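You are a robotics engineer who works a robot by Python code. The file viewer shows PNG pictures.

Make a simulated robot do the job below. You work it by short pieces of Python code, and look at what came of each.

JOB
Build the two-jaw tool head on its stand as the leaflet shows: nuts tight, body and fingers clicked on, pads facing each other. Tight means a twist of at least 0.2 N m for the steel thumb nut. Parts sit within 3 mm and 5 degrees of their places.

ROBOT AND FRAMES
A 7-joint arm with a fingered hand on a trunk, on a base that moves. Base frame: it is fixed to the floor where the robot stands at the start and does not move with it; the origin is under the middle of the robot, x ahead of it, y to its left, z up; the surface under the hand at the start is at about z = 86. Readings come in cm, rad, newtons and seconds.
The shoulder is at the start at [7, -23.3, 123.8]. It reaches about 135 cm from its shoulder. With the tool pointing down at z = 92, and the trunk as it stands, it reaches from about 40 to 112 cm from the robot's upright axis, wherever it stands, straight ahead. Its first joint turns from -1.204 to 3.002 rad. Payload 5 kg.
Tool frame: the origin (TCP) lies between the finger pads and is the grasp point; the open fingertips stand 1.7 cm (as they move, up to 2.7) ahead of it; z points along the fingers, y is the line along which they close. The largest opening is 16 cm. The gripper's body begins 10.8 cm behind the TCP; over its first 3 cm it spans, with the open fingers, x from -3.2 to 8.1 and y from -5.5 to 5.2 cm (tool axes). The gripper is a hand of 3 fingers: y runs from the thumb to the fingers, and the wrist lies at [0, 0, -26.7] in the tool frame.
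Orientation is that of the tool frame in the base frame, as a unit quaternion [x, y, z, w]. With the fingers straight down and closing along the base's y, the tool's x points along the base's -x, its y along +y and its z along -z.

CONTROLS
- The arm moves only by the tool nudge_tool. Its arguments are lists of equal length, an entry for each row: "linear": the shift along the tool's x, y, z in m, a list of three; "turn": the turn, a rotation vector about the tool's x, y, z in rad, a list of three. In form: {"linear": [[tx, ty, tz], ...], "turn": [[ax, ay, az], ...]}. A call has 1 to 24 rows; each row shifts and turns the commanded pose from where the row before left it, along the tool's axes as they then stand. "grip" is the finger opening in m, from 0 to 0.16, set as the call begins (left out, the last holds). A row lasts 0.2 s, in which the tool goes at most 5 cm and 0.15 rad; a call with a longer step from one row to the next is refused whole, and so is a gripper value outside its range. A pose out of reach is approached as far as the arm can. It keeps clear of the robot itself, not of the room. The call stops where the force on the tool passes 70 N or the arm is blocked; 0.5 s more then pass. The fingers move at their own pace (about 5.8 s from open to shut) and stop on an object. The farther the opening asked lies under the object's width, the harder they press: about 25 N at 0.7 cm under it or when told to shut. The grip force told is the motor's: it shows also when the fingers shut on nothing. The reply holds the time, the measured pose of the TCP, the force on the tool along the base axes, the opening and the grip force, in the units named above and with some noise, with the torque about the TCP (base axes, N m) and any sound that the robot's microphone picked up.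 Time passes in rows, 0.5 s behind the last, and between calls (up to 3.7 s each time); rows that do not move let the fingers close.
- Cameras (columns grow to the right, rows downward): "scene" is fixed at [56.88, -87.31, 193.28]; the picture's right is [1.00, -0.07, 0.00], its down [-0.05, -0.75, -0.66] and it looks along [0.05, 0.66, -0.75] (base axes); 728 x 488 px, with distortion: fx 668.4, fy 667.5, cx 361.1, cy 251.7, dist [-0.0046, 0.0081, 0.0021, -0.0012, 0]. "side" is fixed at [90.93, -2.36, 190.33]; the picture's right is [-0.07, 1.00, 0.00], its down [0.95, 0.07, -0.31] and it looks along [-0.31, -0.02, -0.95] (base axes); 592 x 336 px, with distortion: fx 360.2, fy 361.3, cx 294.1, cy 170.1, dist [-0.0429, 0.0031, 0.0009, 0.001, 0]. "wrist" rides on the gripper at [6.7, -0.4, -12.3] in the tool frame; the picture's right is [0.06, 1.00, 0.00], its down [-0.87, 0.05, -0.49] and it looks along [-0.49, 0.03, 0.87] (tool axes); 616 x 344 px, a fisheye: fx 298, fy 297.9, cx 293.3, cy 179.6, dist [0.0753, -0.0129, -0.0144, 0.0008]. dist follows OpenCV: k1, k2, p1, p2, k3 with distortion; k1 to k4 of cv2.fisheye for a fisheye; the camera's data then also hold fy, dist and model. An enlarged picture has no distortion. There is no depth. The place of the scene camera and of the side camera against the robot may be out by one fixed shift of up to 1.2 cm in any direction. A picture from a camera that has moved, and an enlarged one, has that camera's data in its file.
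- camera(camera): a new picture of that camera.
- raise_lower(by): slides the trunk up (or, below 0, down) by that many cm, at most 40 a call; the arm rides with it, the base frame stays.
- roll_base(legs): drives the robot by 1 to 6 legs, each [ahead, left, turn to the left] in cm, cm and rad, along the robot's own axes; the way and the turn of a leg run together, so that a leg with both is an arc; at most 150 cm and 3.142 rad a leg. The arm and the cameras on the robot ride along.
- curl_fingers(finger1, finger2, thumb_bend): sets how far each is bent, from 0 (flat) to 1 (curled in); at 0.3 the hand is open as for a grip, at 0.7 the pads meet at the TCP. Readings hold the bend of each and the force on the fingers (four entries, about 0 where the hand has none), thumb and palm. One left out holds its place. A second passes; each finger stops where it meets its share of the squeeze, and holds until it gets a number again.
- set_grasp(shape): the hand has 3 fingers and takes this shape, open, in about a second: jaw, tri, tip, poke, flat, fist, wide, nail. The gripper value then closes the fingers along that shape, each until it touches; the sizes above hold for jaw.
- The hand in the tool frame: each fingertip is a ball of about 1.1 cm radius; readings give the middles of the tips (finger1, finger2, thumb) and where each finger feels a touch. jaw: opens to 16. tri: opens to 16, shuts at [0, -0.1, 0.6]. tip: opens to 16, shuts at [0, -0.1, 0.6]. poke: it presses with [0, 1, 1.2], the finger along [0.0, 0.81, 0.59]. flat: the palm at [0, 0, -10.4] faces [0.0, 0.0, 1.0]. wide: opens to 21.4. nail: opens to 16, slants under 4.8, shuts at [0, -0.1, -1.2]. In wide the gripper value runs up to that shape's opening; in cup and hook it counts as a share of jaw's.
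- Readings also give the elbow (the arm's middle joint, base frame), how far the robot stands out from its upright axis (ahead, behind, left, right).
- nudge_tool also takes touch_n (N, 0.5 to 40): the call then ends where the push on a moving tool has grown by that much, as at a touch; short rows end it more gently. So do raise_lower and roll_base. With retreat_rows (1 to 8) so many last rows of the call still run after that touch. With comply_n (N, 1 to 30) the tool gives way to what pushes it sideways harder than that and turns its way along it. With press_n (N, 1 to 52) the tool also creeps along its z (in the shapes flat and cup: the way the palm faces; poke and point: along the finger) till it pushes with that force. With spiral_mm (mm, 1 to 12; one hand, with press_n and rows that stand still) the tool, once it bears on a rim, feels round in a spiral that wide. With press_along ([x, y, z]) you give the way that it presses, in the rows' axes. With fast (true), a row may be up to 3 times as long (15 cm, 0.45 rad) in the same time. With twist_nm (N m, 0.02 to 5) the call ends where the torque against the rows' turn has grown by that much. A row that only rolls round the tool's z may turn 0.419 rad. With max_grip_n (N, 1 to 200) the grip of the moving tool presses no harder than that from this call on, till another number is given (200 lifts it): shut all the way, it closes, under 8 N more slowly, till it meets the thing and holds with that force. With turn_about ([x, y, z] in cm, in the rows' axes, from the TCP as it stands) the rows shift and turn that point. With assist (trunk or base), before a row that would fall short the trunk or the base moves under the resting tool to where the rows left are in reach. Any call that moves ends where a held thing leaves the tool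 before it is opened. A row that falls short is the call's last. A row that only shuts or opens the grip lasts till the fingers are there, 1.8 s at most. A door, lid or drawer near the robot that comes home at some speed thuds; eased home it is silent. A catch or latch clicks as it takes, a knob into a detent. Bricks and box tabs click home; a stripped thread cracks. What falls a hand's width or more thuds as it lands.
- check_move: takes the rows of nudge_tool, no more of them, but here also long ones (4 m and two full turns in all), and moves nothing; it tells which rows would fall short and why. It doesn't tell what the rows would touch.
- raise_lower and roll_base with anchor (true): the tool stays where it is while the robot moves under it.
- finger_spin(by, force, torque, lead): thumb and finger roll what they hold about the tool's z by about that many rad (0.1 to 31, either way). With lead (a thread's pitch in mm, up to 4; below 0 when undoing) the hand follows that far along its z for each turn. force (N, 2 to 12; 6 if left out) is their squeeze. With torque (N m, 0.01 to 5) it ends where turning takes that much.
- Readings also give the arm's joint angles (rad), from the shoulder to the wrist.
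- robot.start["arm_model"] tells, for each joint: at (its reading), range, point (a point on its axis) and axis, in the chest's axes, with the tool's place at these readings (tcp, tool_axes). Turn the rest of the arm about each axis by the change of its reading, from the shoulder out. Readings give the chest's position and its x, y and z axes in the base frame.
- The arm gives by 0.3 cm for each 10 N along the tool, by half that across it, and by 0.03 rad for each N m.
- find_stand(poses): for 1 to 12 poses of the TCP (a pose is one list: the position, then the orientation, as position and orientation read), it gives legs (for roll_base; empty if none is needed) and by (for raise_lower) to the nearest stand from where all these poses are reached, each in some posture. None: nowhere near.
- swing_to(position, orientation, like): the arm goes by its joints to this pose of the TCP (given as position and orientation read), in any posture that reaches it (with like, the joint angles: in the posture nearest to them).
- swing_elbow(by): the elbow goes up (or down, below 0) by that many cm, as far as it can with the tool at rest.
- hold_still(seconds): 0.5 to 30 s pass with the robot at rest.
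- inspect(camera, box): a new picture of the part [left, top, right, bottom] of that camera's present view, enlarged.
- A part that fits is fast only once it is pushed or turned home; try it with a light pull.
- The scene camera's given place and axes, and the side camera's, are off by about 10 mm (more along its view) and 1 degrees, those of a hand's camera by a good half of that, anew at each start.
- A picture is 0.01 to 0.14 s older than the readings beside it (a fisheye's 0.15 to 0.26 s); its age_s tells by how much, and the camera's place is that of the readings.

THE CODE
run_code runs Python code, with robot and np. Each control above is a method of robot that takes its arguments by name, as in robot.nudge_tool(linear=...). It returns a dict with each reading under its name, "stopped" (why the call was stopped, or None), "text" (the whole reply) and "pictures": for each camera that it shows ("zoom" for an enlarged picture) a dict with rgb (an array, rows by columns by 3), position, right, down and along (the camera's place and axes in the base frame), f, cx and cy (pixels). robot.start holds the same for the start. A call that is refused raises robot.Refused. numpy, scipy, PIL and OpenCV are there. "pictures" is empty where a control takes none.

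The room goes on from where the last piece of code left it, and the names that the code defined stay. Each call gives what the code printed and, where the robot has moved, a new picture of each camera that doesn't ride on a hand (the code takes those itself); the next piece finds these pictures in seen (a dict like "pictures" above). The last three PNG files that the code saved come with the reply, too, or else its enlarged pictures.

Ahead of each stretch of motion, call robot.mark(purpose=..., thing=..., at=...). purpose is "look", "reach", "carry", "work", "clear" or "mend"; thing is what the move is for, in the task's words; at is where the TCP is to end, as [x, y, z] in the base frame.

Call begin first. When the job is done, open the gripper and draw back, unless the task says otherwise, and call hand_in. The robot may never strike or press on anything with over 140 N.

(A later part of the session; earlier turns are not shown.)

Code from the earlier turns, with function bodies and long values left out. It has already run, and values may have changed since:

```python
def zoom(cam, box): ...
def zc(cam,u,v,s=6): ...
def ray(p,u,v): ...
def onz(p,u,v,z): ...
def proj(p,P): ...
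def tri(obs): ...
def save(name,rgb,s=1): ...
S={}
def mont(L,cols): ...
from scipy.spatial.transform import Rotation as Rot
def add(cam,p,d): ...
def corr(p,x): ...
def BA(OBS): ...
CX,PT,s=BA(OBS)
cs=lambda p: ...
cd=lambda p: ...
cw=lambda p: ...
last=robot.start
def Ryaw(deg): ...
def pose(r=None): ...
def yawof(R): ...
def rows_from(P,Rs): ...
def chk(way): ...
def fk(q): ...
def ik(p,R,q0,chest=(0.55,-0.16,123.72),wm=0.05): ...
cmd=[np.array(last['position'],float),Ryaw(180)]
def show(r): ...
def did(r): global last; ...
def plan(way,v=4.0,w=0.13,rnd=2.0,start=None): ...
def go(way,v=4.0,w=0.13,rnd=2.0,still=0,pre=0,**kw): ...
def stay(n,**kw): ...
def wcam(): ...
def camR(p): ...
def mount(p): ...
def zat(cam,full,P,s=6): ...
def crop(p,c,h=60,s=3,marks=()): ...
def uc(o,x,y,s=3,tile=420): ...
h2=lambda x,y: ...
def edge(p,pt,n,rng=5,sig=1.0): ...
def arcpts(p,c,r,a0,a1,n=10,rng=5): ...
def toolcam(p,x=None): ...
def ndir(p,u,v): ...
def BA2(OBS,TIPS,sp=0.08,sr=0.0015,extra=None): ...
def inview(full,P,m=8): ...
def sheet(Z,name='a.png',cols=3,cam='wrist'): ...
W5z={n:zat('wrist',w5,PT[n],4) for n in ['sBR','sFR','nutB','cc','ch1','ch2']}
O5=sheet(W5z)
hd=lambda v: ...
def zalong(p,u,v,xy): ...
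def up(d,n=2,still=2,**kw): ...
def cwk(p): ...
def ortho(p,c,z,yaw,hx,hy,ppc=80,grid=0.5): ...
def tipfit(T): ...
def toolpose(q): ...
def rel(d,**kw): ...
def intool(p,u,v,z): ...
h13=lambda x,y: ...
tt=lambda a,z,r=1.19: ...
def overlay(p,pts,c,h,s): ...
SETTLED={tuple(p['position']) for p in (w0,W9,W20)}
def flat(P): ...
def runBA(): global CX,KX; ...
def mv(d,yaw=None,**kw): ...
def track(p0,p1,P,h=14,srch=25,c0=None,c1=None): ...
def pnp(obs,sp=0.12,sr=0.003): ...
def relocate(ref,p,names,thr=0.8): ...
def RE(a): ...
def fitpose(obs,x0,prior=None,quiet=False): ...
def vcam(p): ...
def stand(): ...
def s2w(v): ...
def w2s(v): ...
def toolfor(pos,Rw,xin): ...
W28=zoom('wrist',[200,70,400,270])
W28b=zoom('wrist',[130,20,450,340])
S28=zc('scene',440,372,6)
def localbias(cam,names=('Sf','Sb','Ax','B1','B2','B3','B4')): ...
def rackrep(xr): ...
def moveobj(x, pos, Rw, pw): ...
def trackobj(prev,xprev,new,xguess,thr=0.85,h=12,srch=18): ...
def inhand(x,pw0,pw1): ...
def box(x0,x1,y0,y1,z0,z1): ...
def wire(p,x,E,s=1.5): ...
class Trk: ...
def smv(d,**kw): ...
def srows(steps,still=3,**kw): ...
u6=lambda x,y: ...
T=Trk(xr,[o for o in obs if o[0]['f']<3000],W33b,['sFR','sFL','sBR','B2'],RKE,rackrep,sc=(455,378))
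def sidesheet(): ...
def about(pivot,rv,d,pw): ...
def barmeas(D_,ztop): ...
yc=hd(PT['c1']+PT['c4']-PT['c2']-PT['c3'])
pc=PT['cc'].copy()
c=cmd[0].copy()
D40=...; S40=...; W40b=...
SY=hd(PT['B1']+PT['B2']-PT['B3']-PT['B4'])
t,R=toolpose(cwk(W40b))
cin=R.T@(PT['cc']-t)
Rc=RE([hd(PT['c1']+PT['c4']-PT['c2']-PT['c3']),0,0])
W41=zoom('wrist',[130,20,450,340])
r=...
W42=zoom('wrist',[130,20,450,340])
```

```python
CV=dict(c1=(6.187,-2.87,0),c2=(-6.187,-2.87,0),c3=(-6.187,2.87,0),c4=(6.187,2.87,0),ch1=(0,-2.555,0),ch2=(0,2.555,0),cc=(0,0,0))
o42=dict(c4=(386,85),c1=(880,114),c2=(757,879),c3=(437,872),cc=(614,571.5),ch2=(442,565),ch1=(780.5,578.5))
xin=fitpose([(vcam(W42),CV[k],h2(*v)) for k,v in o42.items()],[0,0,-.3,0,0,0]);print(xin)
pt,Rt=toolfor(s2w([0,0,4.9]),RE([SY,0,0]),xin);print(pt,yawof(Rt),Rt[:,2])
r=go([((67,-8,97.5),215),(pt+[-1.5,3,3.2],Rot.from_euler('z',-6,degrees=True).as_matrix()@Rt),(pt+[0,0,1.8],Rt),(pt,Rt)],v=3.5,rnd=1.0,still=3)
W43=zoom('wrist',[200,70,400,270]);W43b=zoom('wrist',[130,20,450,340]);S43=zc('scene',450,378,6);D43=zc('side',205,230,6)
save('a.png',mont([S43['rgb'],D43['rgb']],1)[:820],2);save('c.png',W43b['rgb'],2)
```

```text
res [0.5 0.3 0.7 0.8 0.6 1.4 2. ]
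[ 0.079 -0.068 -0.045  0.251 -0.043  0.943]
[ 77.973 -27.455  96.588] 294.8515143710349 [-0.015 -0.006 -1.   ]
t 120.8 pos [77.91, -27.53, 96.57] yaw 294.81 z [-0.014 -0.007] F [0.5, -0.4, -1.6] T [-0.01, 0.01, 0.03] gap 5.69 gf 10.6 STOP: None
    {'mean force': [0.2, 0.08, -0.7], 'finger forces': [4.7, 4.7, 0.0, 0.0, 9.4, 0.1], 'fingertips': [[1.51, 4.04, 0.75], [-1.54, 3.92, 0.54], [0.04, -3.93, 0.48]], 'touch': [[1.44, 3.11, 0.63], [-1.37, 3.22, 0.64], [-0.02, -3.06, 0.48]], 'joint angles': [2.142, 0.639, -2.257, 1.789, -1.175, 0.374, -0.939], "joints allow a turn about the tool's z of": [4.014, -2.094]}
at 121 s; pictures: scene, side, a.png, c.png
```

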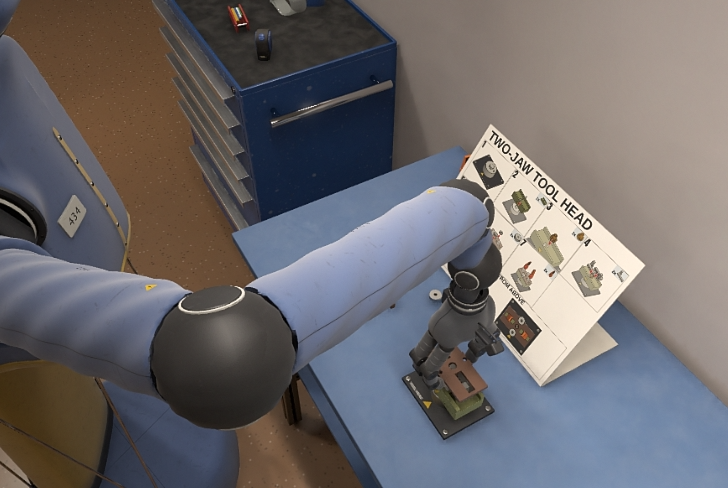

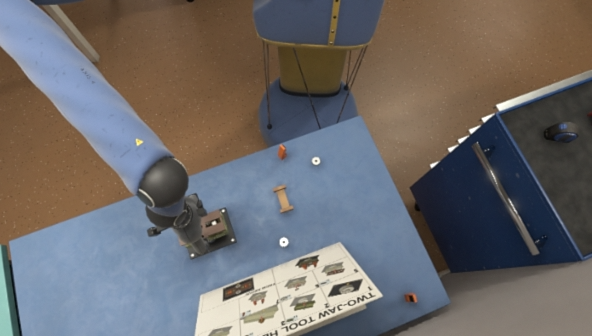

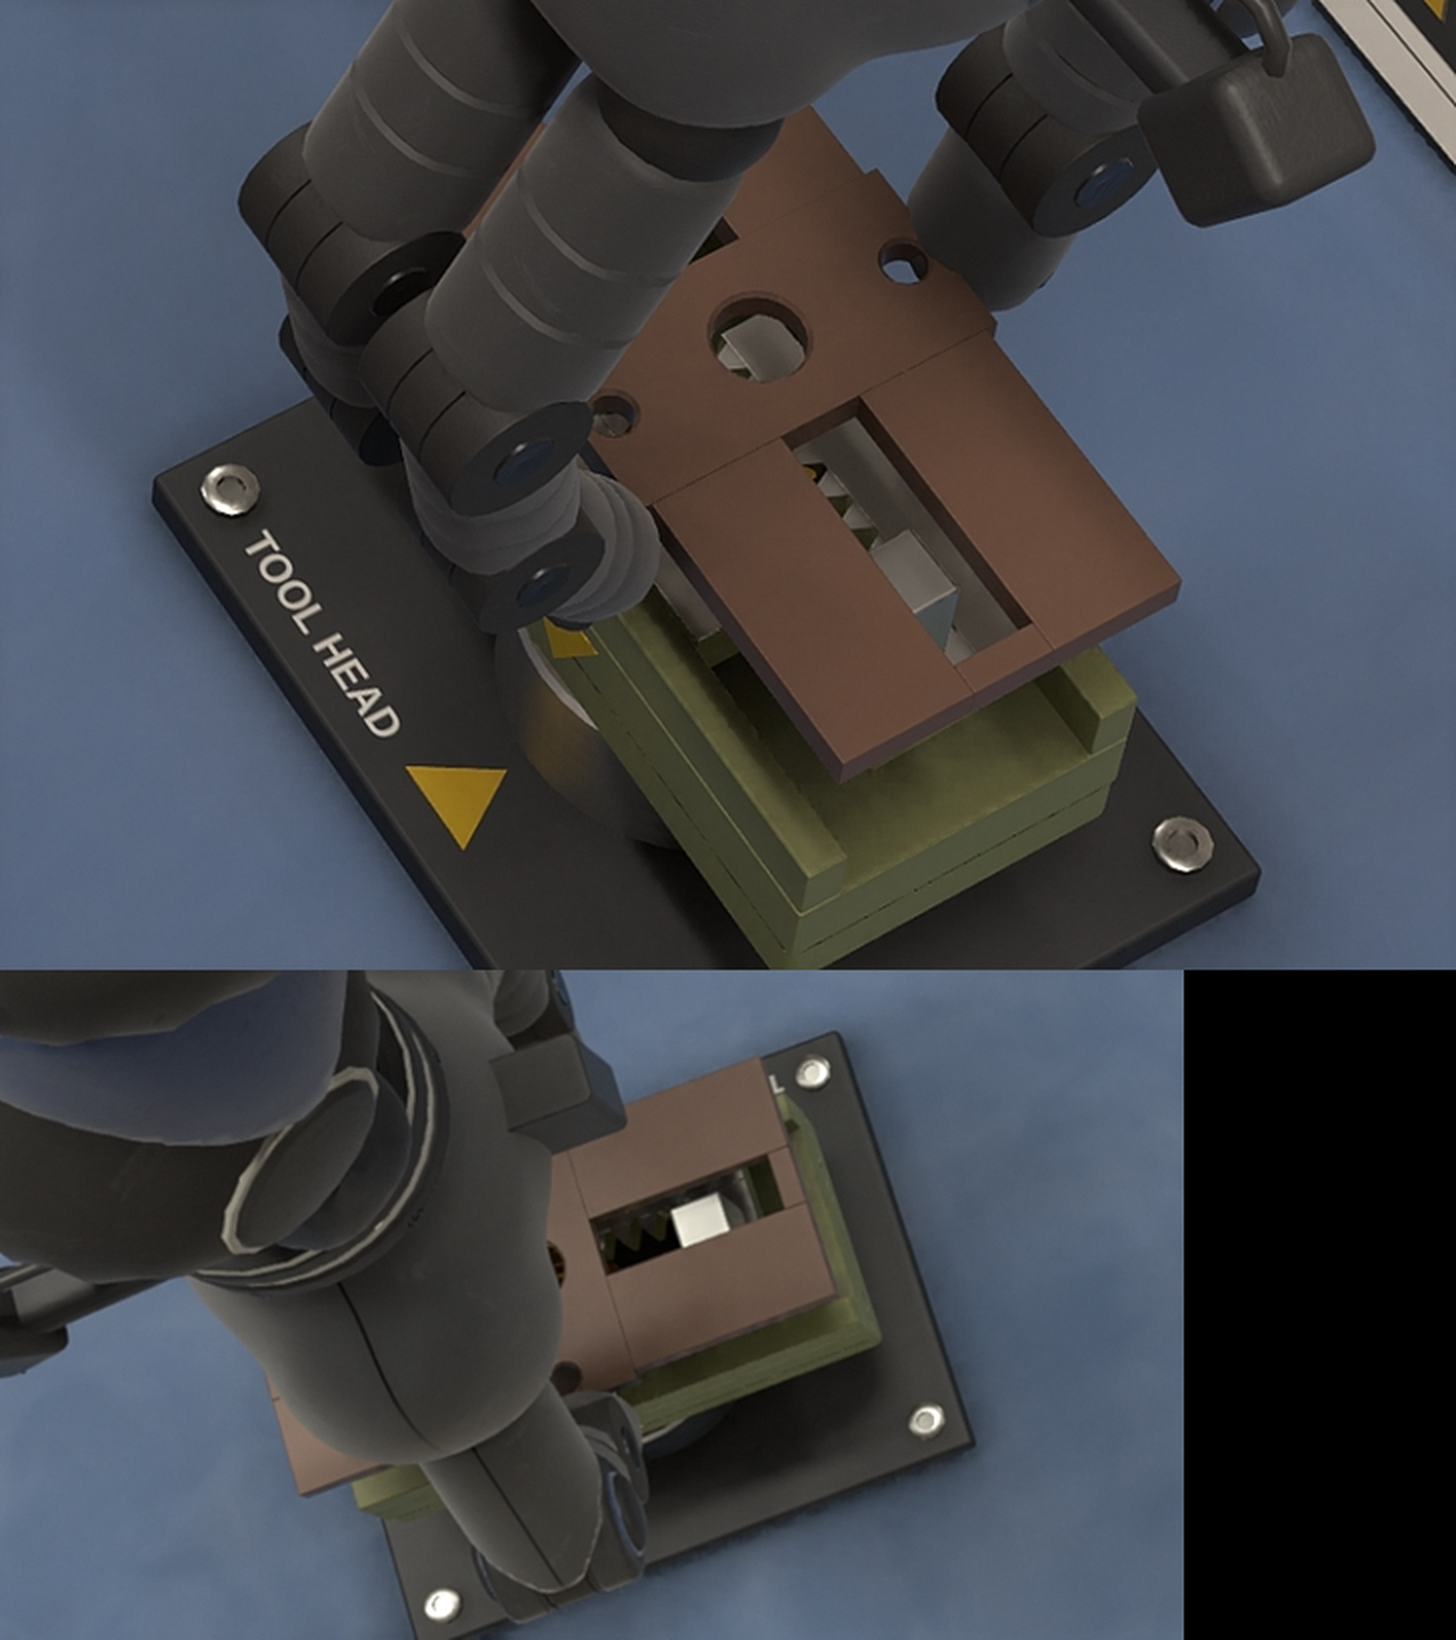

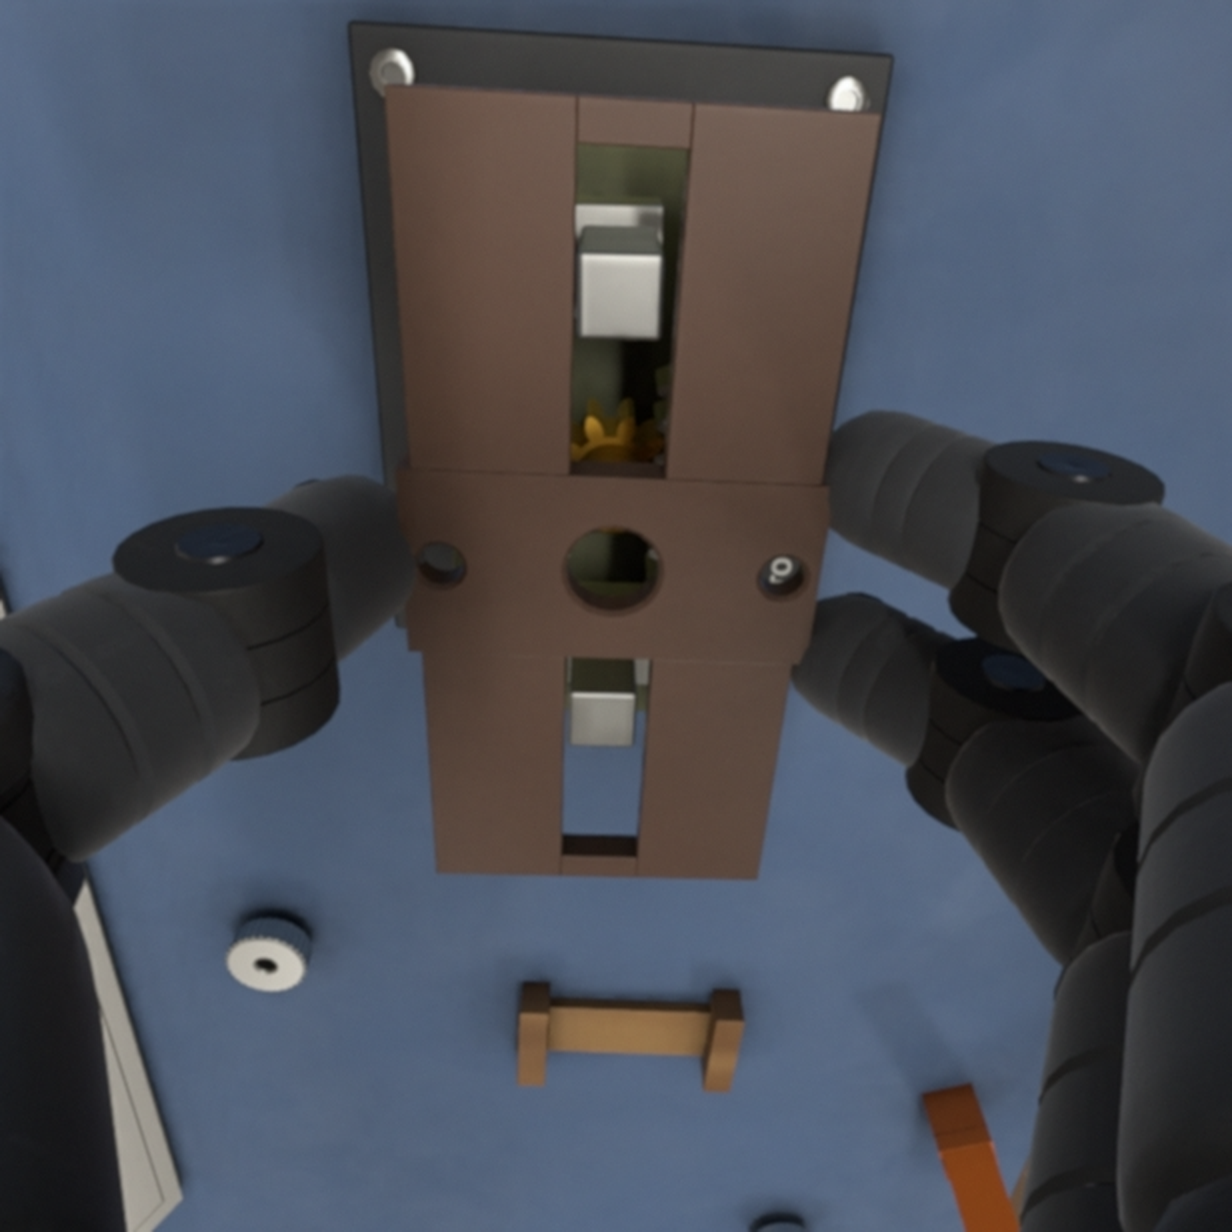

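```python
for n,a,b in (('PL',(-4.844,1.056),(-3.244,-0.628)),('PR',(2.672,1.078),(4.289,-0.6))):
    PT[n],e=tri([(p,*proj(p,s2w([*q,1.07]))[0]) for p,q in ((cs(S40),a),(cd(D40),b))]);print(n,w2s(PT[n]),e)
pnp([(W43b,PT[n],np.array(h2(*v))) for n,v in dict(sBR=(392,74),sFR=(846.5,100),nutB=(265.5,966),PL=(602,719),PR=(620.5,295)).items()])
obs=[(cwk(W43b),CV[k],h2(*v)) for k,v in o42.items()]+[(cs(S43),CV[k],h2(*v)) for k,v in dict(c1=(842,765),c4=(1182,579),cc=(760,337),ch2=(903,260.5),ch1=(613,415)).items()]+[(cd(D43),CV[k],h2(*v)) for k,v in dict(c2=(758,86),c3=(835,324),c4=(300,523)).items()]
xc=fitpose(obs,np.r_[s2w([0,0,4.9]),SY,0,0])
def covrep(x):
    print('origin',w2s(x[:3]),'dyaw %.2f pitch %.2f roll %.2f'%((x[3]-SY+90)%180-90,x[4],x[5]),'holes',[stand()[1].T@(x[:3]+RE(x[3:])@np.array(CV[k])-PT[s]) for k,s in (('ch1','Sf'),('ch2','Sb'))])
covrep(xc)
T=Trk(xc,obs,W43b,['sBR','sFR','nutB','PL','PR'],box(-6.187,6.187,-2.87,2.87,-.52,0),covrep,sc=(450,378))
```

```text
PL [-3.621 -0.037  3.578] [0.0, 0.0]
PR [ 3.717 -0.013  3.581] [0.005, 0.005]
pnp [-0.021  0.035  0.073 -0.    -0.001 -0.   ] [0.2 0.5 0.2 0.5 0.3]
res [0.9 1.2 0.8 0.7 1.  1.5 2.4 1.4 1.7 0.8 1.3 1.7 0.9 1.3 0.4]
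origin [ 0.006 -0.065  4.81 ] dyaw -0.08 pitch 0.20 roll 0.52 holes [array([ 0.003, -0.076,  2.15 ]), array([ 0.008, -0.059,  2.198])]
at 121 s; pictures: none, as the robot has not moved
```

```python
robot.mark(purpose='carry',thing='cover',at=[78,-27.5,93.3])
r=srows([[0,0.03,-0.2],[0,0.02,-0.3],[0,0,-0.3],[0,0,-0.3],[0,0,-0.2],[0,0,-0.1]],still=3,touch_n=3)
x=T.look(False);e=w2s(x[:3])
if not r['stopped'] and np.hypot(*e[:2])<0.13:
    r=srows([[-e[0]*.7,-e[1]*.7,-0.08],[0,0,-0.12]]+[[0,0,-(e[2]-1.61-0.2+0.06)/7]]*7,still=3,touch_n=3)
    x=T.look(False)
save('b.png',mont([T.Wb['rgb'],T.S['rgb']],2),1.2)
```

```text
t 122.8 pos [78.04, -27.28, 95.14] yaw 294.81 z [-0.016 -0.006] F [0.1, 0.8, -0.4] T [0.0, -0.03, -0.01] gap 5.69 gf 10.3 STOP: None
    {'mean force': [-0.3, -0.28, -0.53], 'finger forces': [4.6, 4.8, 0.1, 0.0, 9.5, 0.0], 'fingertips': [[1.51, 4.04, 0.75], [-1.54, 3.92, 0.54], [0.04, -3.93, 0.48]], 'touch': [[1.43, 3.06, 0.6], [-1.38, 3.14, 0.63], [-0.06, -3.08, 0.53]], 'joint angles': [2.122, 0.641, -2.258, 1.789, -1.164, 0.356, -0.937], "joints allow a turn about the tool's z of": [4.014, -2.094]}
sBR 0.97; sFR 0.97; nutB 0.99; PL 0.83; PR 0.97; pnp [-0.117  0.062  0.021 -0.003  0.002  0.001] [0.3 0.7 0.4 0.5 1. ]
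tool [ 78.004 -27.46   95.077] yaw 294.70 [-0.018 -0.005 -1.   ] read [78.04, -27.28, 95.14] cmd [ 78.018 -27.434  95.188]
if rigid:
origin [0.033 0.025 3.376] dyaw -0.14 pitch 0.36 roll 0.35 holes [array([0.027, 0.015, 0.724]), array([0.037, 0.031, 0.757])]
res [8.9 8.3 0.6 1.1 1.4 2.4 1.1 2.  0.4 1.5]
fit:
origin [ 0.032 -0.008  3.438] dyaw -0.28 pitch -0.28 roll 0.30 holes [array([ 0.02 , -0.018,  0.788]), array([ 0.043, -0.002,  0.817])]
t 125.4 pos [77.94, -27.31, 93.57] yaw 294.81 z [-0.016 -0.006] F [0.3, 0.3, 0.8] T [0.02, 0.03, -0.03] gap 5.69 gf 9.8 STOP: stopped in row 10: the force on the tool changed by as much as was asked; the commanded pose now lies on the row's line, as far along as the tool got
    {'finger forces': [5.0, 4.8, 0.0, 0.1, 9.7, 0.0], 'fingertips': [[1.51, 4.04, 0.75], [-1.54, 3.92, 0.54], [0.04, -3.93, 0.48]], 'touch': [[1.47, 3.11, 0.59], [-1.45, 3.08, 0.63], [-0.03, -3.12, 0.49]], 'joint angles': [2.065, 0.66, -2.201, 1.784, -1.203, 0.316, -0.948], "joints allow a turn about the tool's z of": [4.014, -2.094], 'stopped in row 10': "the force on the tool changed by as much as was asked; the commanded pose now lies on the row's line, as far along as the tool got"}
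sBR 0.97; sFR 0.92; nutB 0.98; PL 0.97; PR 0.97; pnp [-0.09  -0.058  0.014 -0.004  0.002  0.001] [1.  0.7 0.4 1.  2.7]
tool [ 77.987 -27.448  93.372] yaw 294.72 [-0.018 -0.004 -1.   ] read [77.94, -27.31, 93.57] cmd [ 77.94 -27.31  93.57]
if rigid:
origin [ 0.014 -0.018  1.733] dyaw -0.26 pitch -0.21 roll 0.27 holes [array([ 0.003, -0.029, -0.916]), array([ 0.025, -0.012, -0.889])]
res [13.6  0.6  0.8  2.4  2.6]
fit:
origin [-0.036  0.057  1.727] dyaw 0.19 pitch -0.34 roll -0.54 holes [array([-0.027,  0.046, -0.886]), array([-0.046,  0.063, -0.931])]
at 125 s; pictures: scene, side, b.png
```

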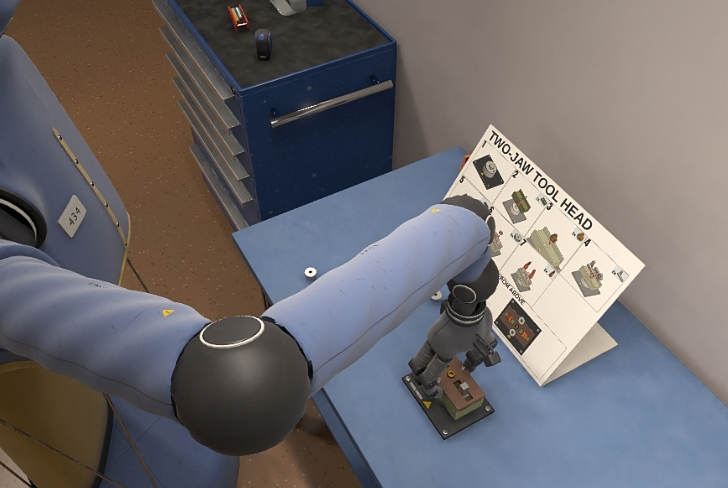

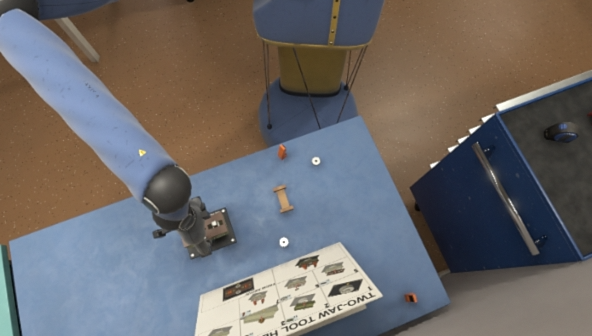

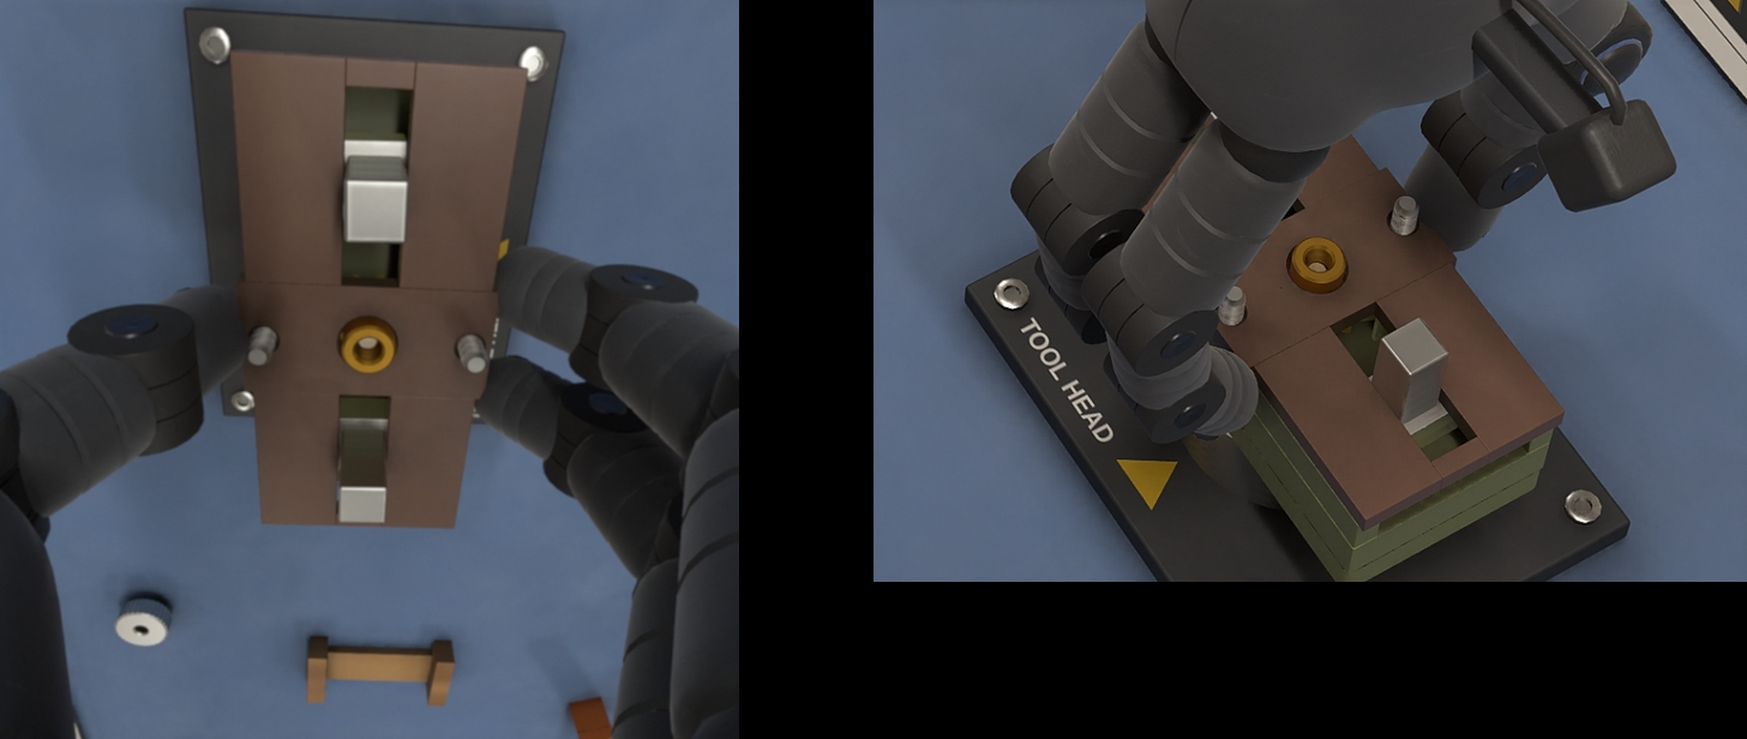

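```python
robot.mark(purpose='clear',thing='cover',at=[78,-27.4,99])
r=stay(1,grip=0.07)
c=cmd[0].copy();nB=PT['nutB'];yn=395
pn=nB-Ryaw(yn)@np.array([0,0.3,0]);pn[2]=87.85
r=go([(c+[0,0,4.5],None)],v=2.2)
robot.mark(purpose='reach',thing='thumb nut',at=pn.tolist())
r=go([(c+[0,2,5.5],305),((pn[0]-.5,pn[1]-2,96),yn-6),((pn[0],pn[1],91.5),yn)],v=3.5,w=0.145,rnd=1.5,still=3,grip=0.034)
w50=wcam();W50=zoom('wrist',[220,90,380,250]);S50=zc('scene',450,378,6);D50=zc('side',205,230,6)
save('a.png',mont([S50['rgb'],D50['rgb']],1)[:820],2);save('b.png',W50['rgb'],2)
print(proj(cw(W50),nB)[0]*2+.5)
t,R=toolpose(cwk(W28))
for n,a,b in (('fDIP',(521,256),(W28,905,378)),('fPIP',(425,68),(W28b,1107,587)),('tDIP',(888,318),(W28,177,552)),('tPIP',(1097,296),(W28b,45,670))):
    X,e=tri([(cs(S28),*h2(*a)),(cwk(b[0]),*h2(*b[1:]))]);print(n,R.T@(X-t),e)
save('c.png',mont([crop(S['fingA'],(396,113),60,6)[0],crop(W5z['nutB'],O5['nutB']+[76,48],60,6)[0]],2))
```

```text
t 126.5 pos [77.94, -27.31, 93.56] yaw 294.81 z [-0.016 -0.006] F [0.9, 0.1, -0.2] T [0.03, 0.03, -0.05] gap 6.97 gf 0.0 STOP: None
    {'mean force': [-0.16, -0.28, 0.07], 'finger forces': [0.0, 0.1, 0.0, 0.1, 0.0, 0.0], 'fingertips': [[1.44, 4.51, 0.67], [-1.53, 4.51, 0.59], [0.04, -4.74, 0.51]], 'joint angles': [2.065, 0.661, -2.201, 1.784, -1.201, 0.314, -0.948], "joints allow a turn about the tool's z of": [4.014, -2.094]}
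t 127.7 pos [77.94, -27.37, 97.95] yaw 294.81 z [-0.013 -0.006] F [0.0, 0.0, -0.2] T [0.03, 0.04, 0.02] gap 6.97 gf 0.1 STOP: None
    {'finger forces': [0.0, 0.0, 0.0, 0.0, 0.1, 0.0], 'fingertips': [[1.44, 4.51, 0.67], [-1.53, 4.51, 0.59], [0.04, -4.74, 0.51]], 'joint angles': [2.112, 0.663, -2.176, 1.78, -1.251, 0.361, -0.96], "joints allow a turn about the tool's z of": [4.014, -2.094]}
t 131.3 pos [78.89, -5.02, 91.5] yaw 35.02 z [-0.001  0.004] F [0.0, 0.3, -0.3] T [0.0, 0.0, -0.03] gap 3.5 gf 0.1 STOP: None
    {'mean force': [0.14, 0.32, 0.05], 'finger forces': [0.0, 0.1, 0.0, 0.1, 0.1, 0.0], 'fingertips': [[1.56, 2.68, 0.53], [-1.5, 2.75, 0.7], [0.0, -2.9, 0.52]], 'joint angles': [2.063, 0.291, -2.25, 1.728, -0.984, 0.384, -2.363], "joints allow a turn about the tool's z of": [5.411, -0.698]}
[550.045 367.121]
fDIP [ 2.689  2.484 -1.356] [0.003, 0.003]
fPIP [ 2.753  4.495 -4.982] [0.02, 0.02]
tDIP [ 1.248 -2.527 -1.689] [0.007, 0.007]
tPIP [ 1.638 -5.083 -5.315] [0.052, 0.052]
at 131 s; pictures: scene, side, a.png, b.png, c.png
```

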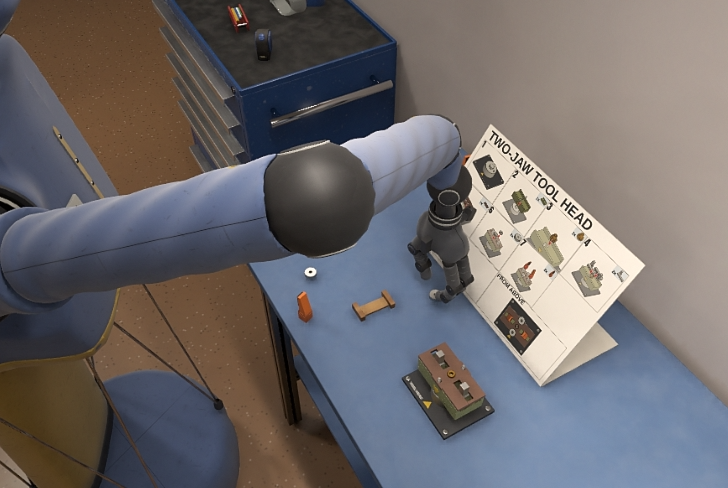

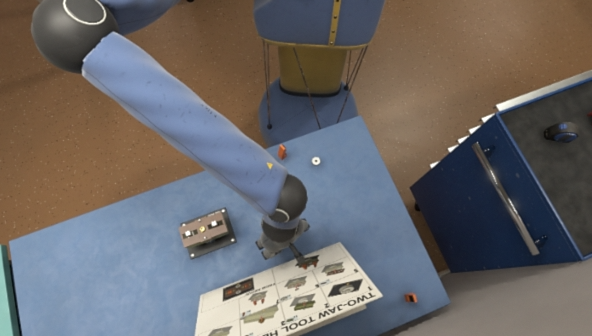

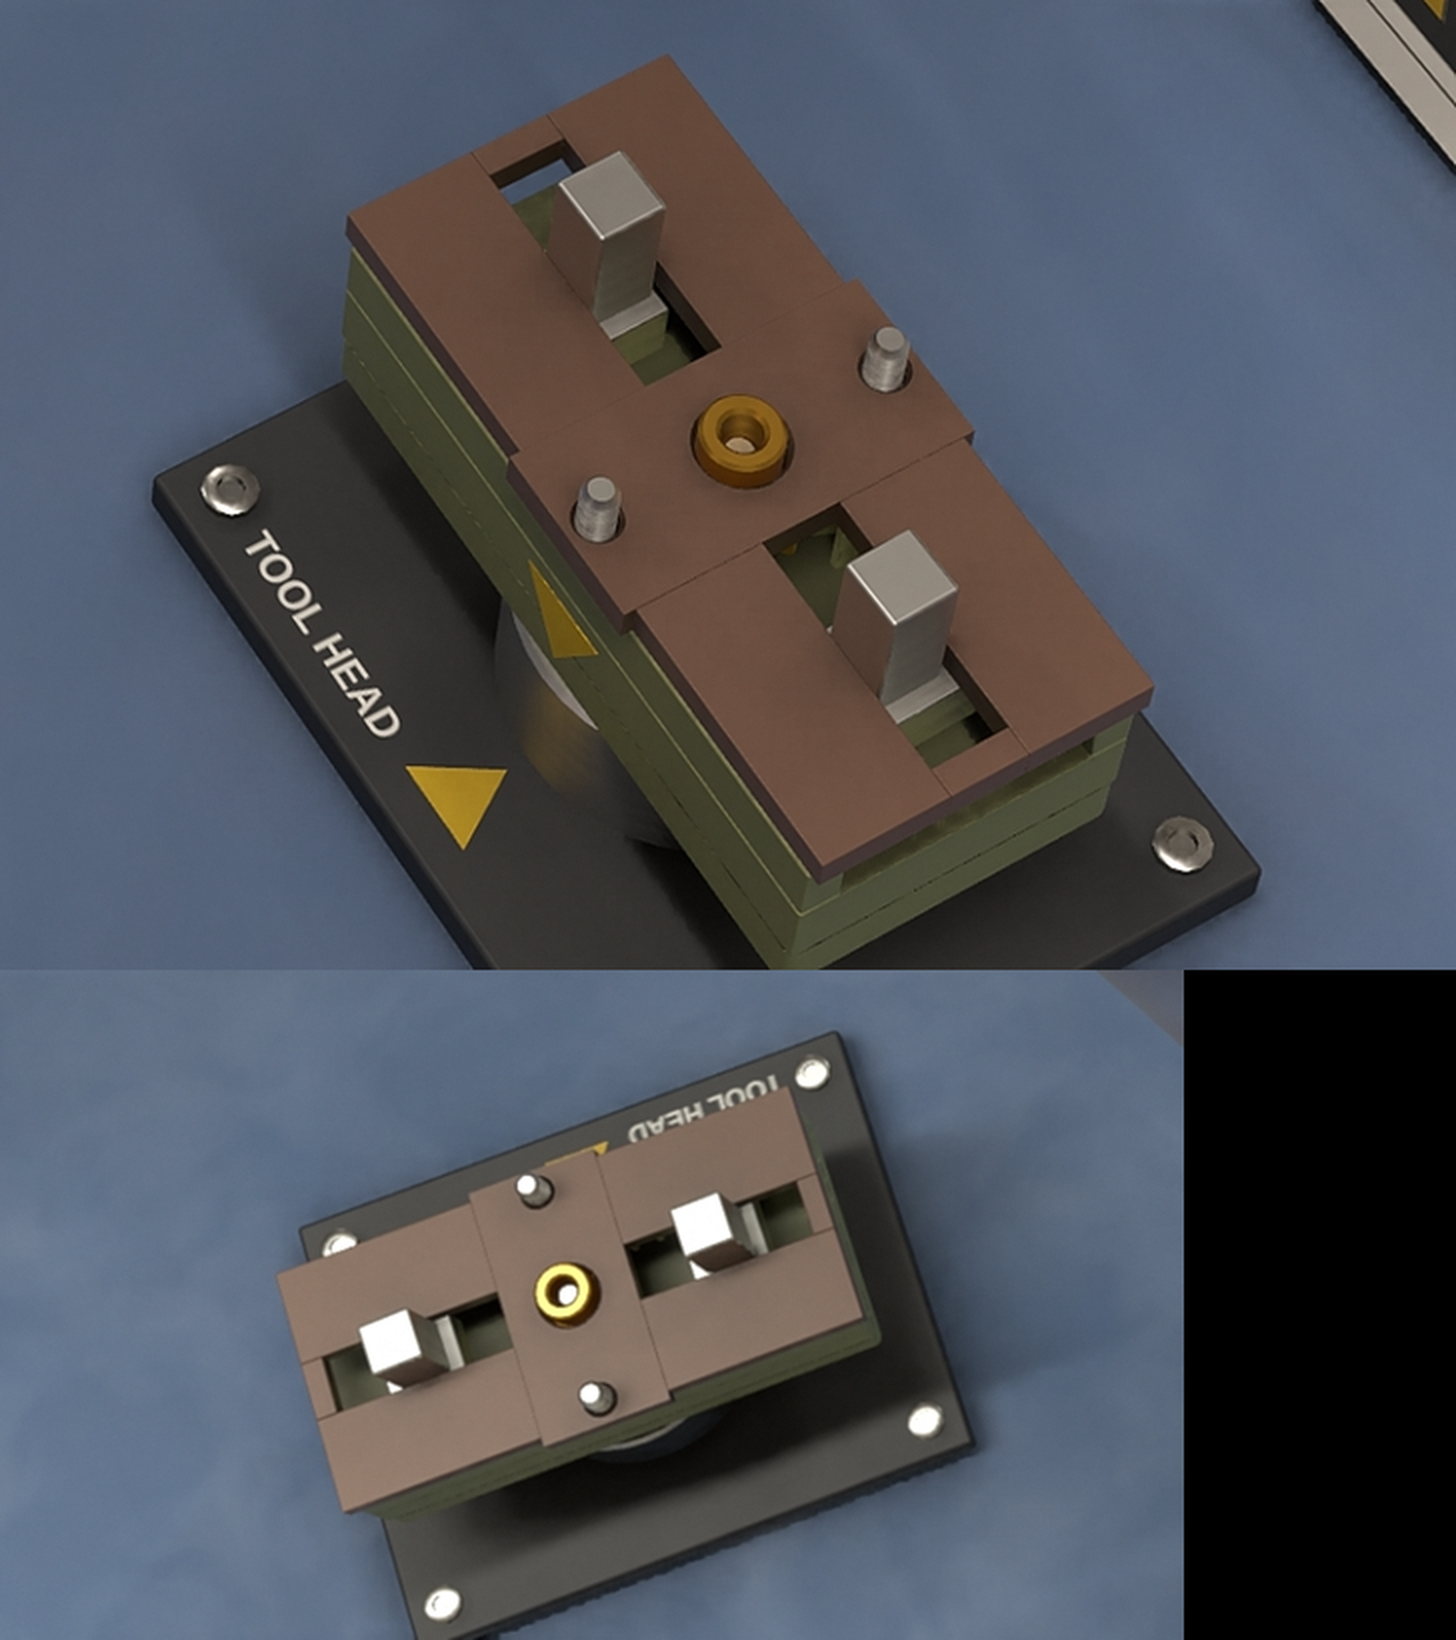

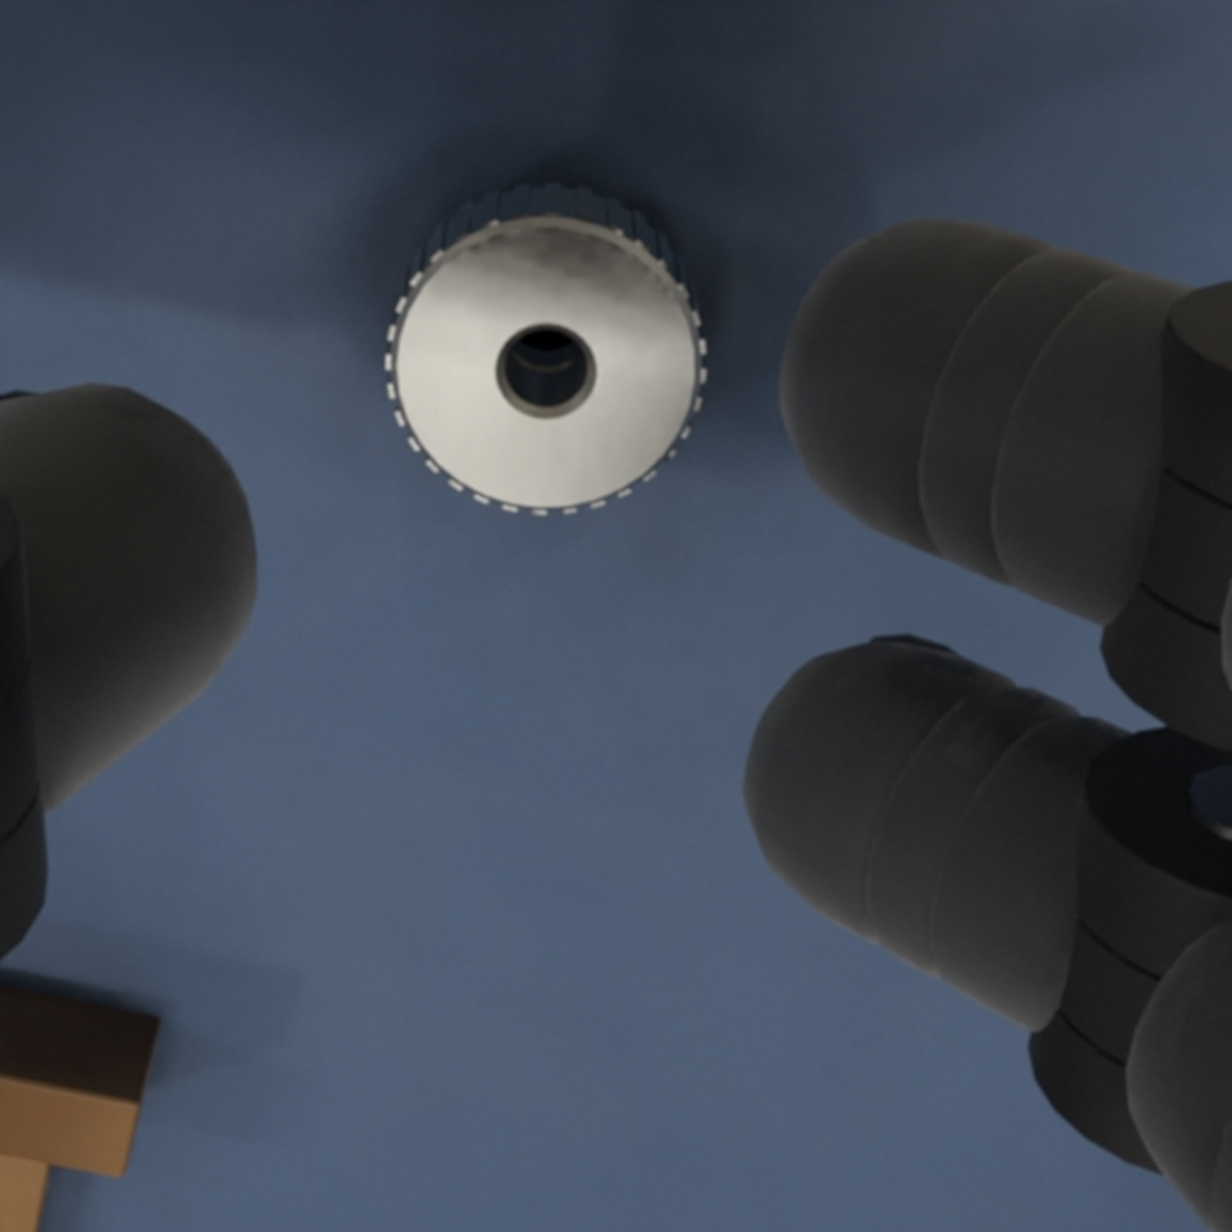

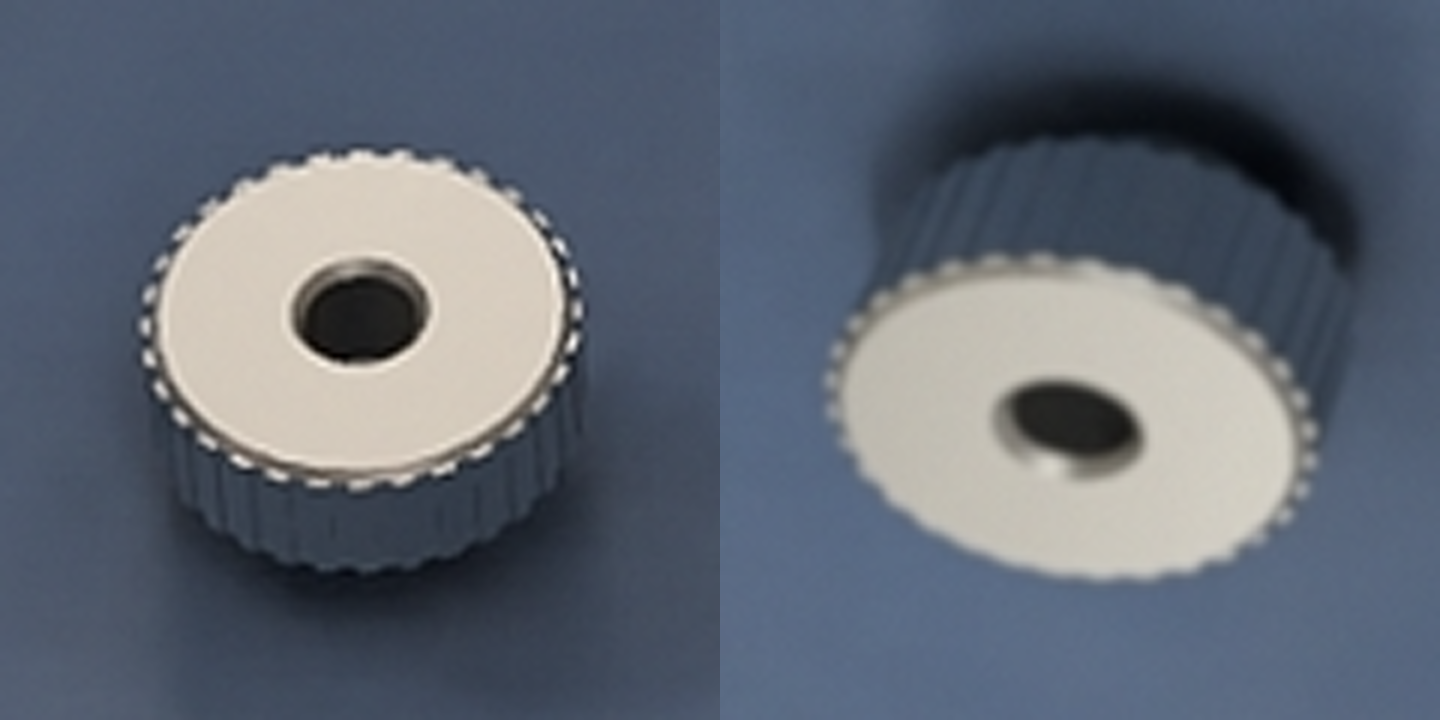

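```python
import inspect as _i
print(cmd, pose())
print({k:v for k,v in last.items() if k not in('pictures','text')})
```

```text
[array([78.909, -5.041, 91.5  ]), array([[ 0.819,  0.574,  0.   ],
       [ 0.574, -0.819,  0.   ],
       [ 0.   ,  0.   , -1.   ]])] (array([78.89, -5.02, 91.5 ]), array([[ 0.819,  0.574, -0.001],
       [ 0.574, -0.819,  0.004],
       [ 0.001, -0.004, -1.   ]]))
{'stopped': None, 'time': 131.3, 'position': [78.89, -5.02, 91.5], 'orientation': [0.954, 0.301, 0.0, -0.002], 'wrist_force': [0.0, 0.3, -0.3], 'mean force': [0.14, 0.32, 0.05], 'torque': [0.0, 0.0, -0.03], 'finger_gap': 3.5, 'gripper_force': 0.1, 'shape': 'tip', 'bend': [0.62, 0.62, 0.61], 'finger forces': [0.0, 0.1, 0.0, 0.1, 0.1, 0.0], 'fingertips': [[1.56, 2.68, 0.53], [-1.5, 2.75, 0.7], [0.0, -2.9, 0.52]], 'joint angles': [2.063, 0.291, -2.25, 1.728, -0.984, 0.384, -2.363], 'elbow': [56.0, -36.77, 147.29], "joints allow a turn about the tool's z of": [5.411, -0.698], 'trunk travel left (down, up)': [-62.7, 31.3], 'robot x, y, heading': [0.09, 0.19, 0.002], 'stands out': [86.5, 28.0, 28.0, 46.2], 'chest position': [0.59, -0.39, 123.52], 'chest axes': [[1.0, 0.0001, -0.005], [-0.0001, 1.0, 0.0024], [0.005, -0.0024, 1.0]]}
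at 131 s; pictures: none, as the robot has not moved
```

```python
W51=zoom('wrist',[220,90,380,250])
print(W51['rgb'].shape)
q=cw(W51)
print(proj(q,PT['nutB']))
save('a.png',W51['rgb'],2)
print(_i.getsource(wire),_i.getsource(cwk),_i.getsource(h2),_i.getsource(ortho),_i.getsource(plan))
```

```text
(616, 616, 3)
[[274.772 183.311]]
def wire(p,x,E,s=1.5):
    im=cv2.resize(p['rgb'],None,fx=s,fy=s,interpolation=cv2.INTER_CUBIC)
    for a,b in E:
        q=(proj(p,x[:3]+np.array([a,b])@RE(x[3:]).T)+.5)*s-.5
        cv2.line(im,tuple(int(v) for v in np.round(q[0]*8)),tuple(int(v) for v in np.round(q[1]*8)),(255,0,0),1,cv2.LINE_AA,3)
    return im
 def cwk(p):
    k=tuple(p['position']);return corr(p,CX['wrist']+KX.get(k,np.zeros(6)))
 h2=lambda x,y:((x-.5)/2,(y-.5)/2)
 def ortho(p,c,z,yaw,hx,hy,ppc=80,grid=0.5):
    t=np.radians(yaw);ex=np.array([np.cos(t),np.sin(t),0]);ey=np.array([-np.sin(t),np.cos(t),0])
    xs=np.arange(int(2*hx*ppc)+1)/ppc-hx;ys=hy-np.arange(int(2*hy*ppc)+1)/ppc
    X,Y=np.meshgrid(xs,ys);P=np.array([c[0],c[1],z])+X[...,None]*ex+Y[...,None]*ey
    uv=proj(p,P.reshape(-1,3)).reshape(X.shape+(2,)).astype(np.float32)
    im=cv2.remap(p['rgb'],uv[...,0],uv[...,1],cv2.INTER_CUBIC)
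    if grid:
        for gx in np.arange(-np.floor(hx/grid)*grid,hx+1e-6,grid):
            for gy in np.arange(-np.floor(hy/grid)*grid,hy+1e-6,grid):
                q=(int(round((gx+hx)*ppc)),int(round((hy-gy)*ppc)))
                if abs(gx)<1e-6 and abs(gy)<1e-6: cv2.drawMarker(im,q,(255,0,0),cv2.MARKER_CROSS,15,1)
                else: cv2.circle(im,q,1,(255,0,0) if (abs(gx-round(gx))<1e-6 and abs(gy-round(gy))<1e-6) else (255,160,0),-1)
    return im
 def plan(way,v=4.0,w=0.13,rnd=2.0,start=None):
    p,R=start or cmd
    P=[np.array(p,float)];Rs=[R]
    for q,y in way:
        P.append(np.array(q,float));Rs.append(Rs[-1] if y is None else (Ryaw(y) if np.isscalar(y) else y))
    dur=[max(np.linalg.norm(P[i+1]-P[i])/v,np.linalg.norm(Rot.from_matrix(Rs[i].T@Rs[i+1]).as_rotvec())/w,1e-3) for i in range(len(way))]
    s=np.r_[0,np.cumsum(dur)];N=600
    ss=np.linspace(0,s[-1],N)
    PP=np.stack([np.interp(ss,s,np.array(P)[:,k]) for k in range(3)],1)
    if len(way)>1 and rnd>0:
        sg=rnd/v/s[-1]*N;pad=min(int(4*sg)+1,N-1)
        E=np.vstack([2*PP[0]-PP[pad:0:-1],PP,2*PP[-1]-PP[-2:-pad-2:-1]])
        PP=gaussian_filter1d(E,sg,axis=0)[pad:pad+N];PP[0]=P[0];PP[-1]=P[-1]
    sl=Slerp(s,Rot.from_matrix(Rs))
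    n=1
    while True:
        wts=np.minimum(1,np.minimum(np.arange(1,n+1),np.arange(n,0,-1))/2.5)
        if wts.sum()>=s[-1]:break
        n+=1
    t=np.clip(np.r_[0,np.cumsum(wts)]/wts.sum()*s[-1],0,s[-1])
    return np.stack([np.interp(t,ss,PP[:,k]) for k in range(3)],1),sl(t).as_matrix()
at 131 s; pictures: a.png
```

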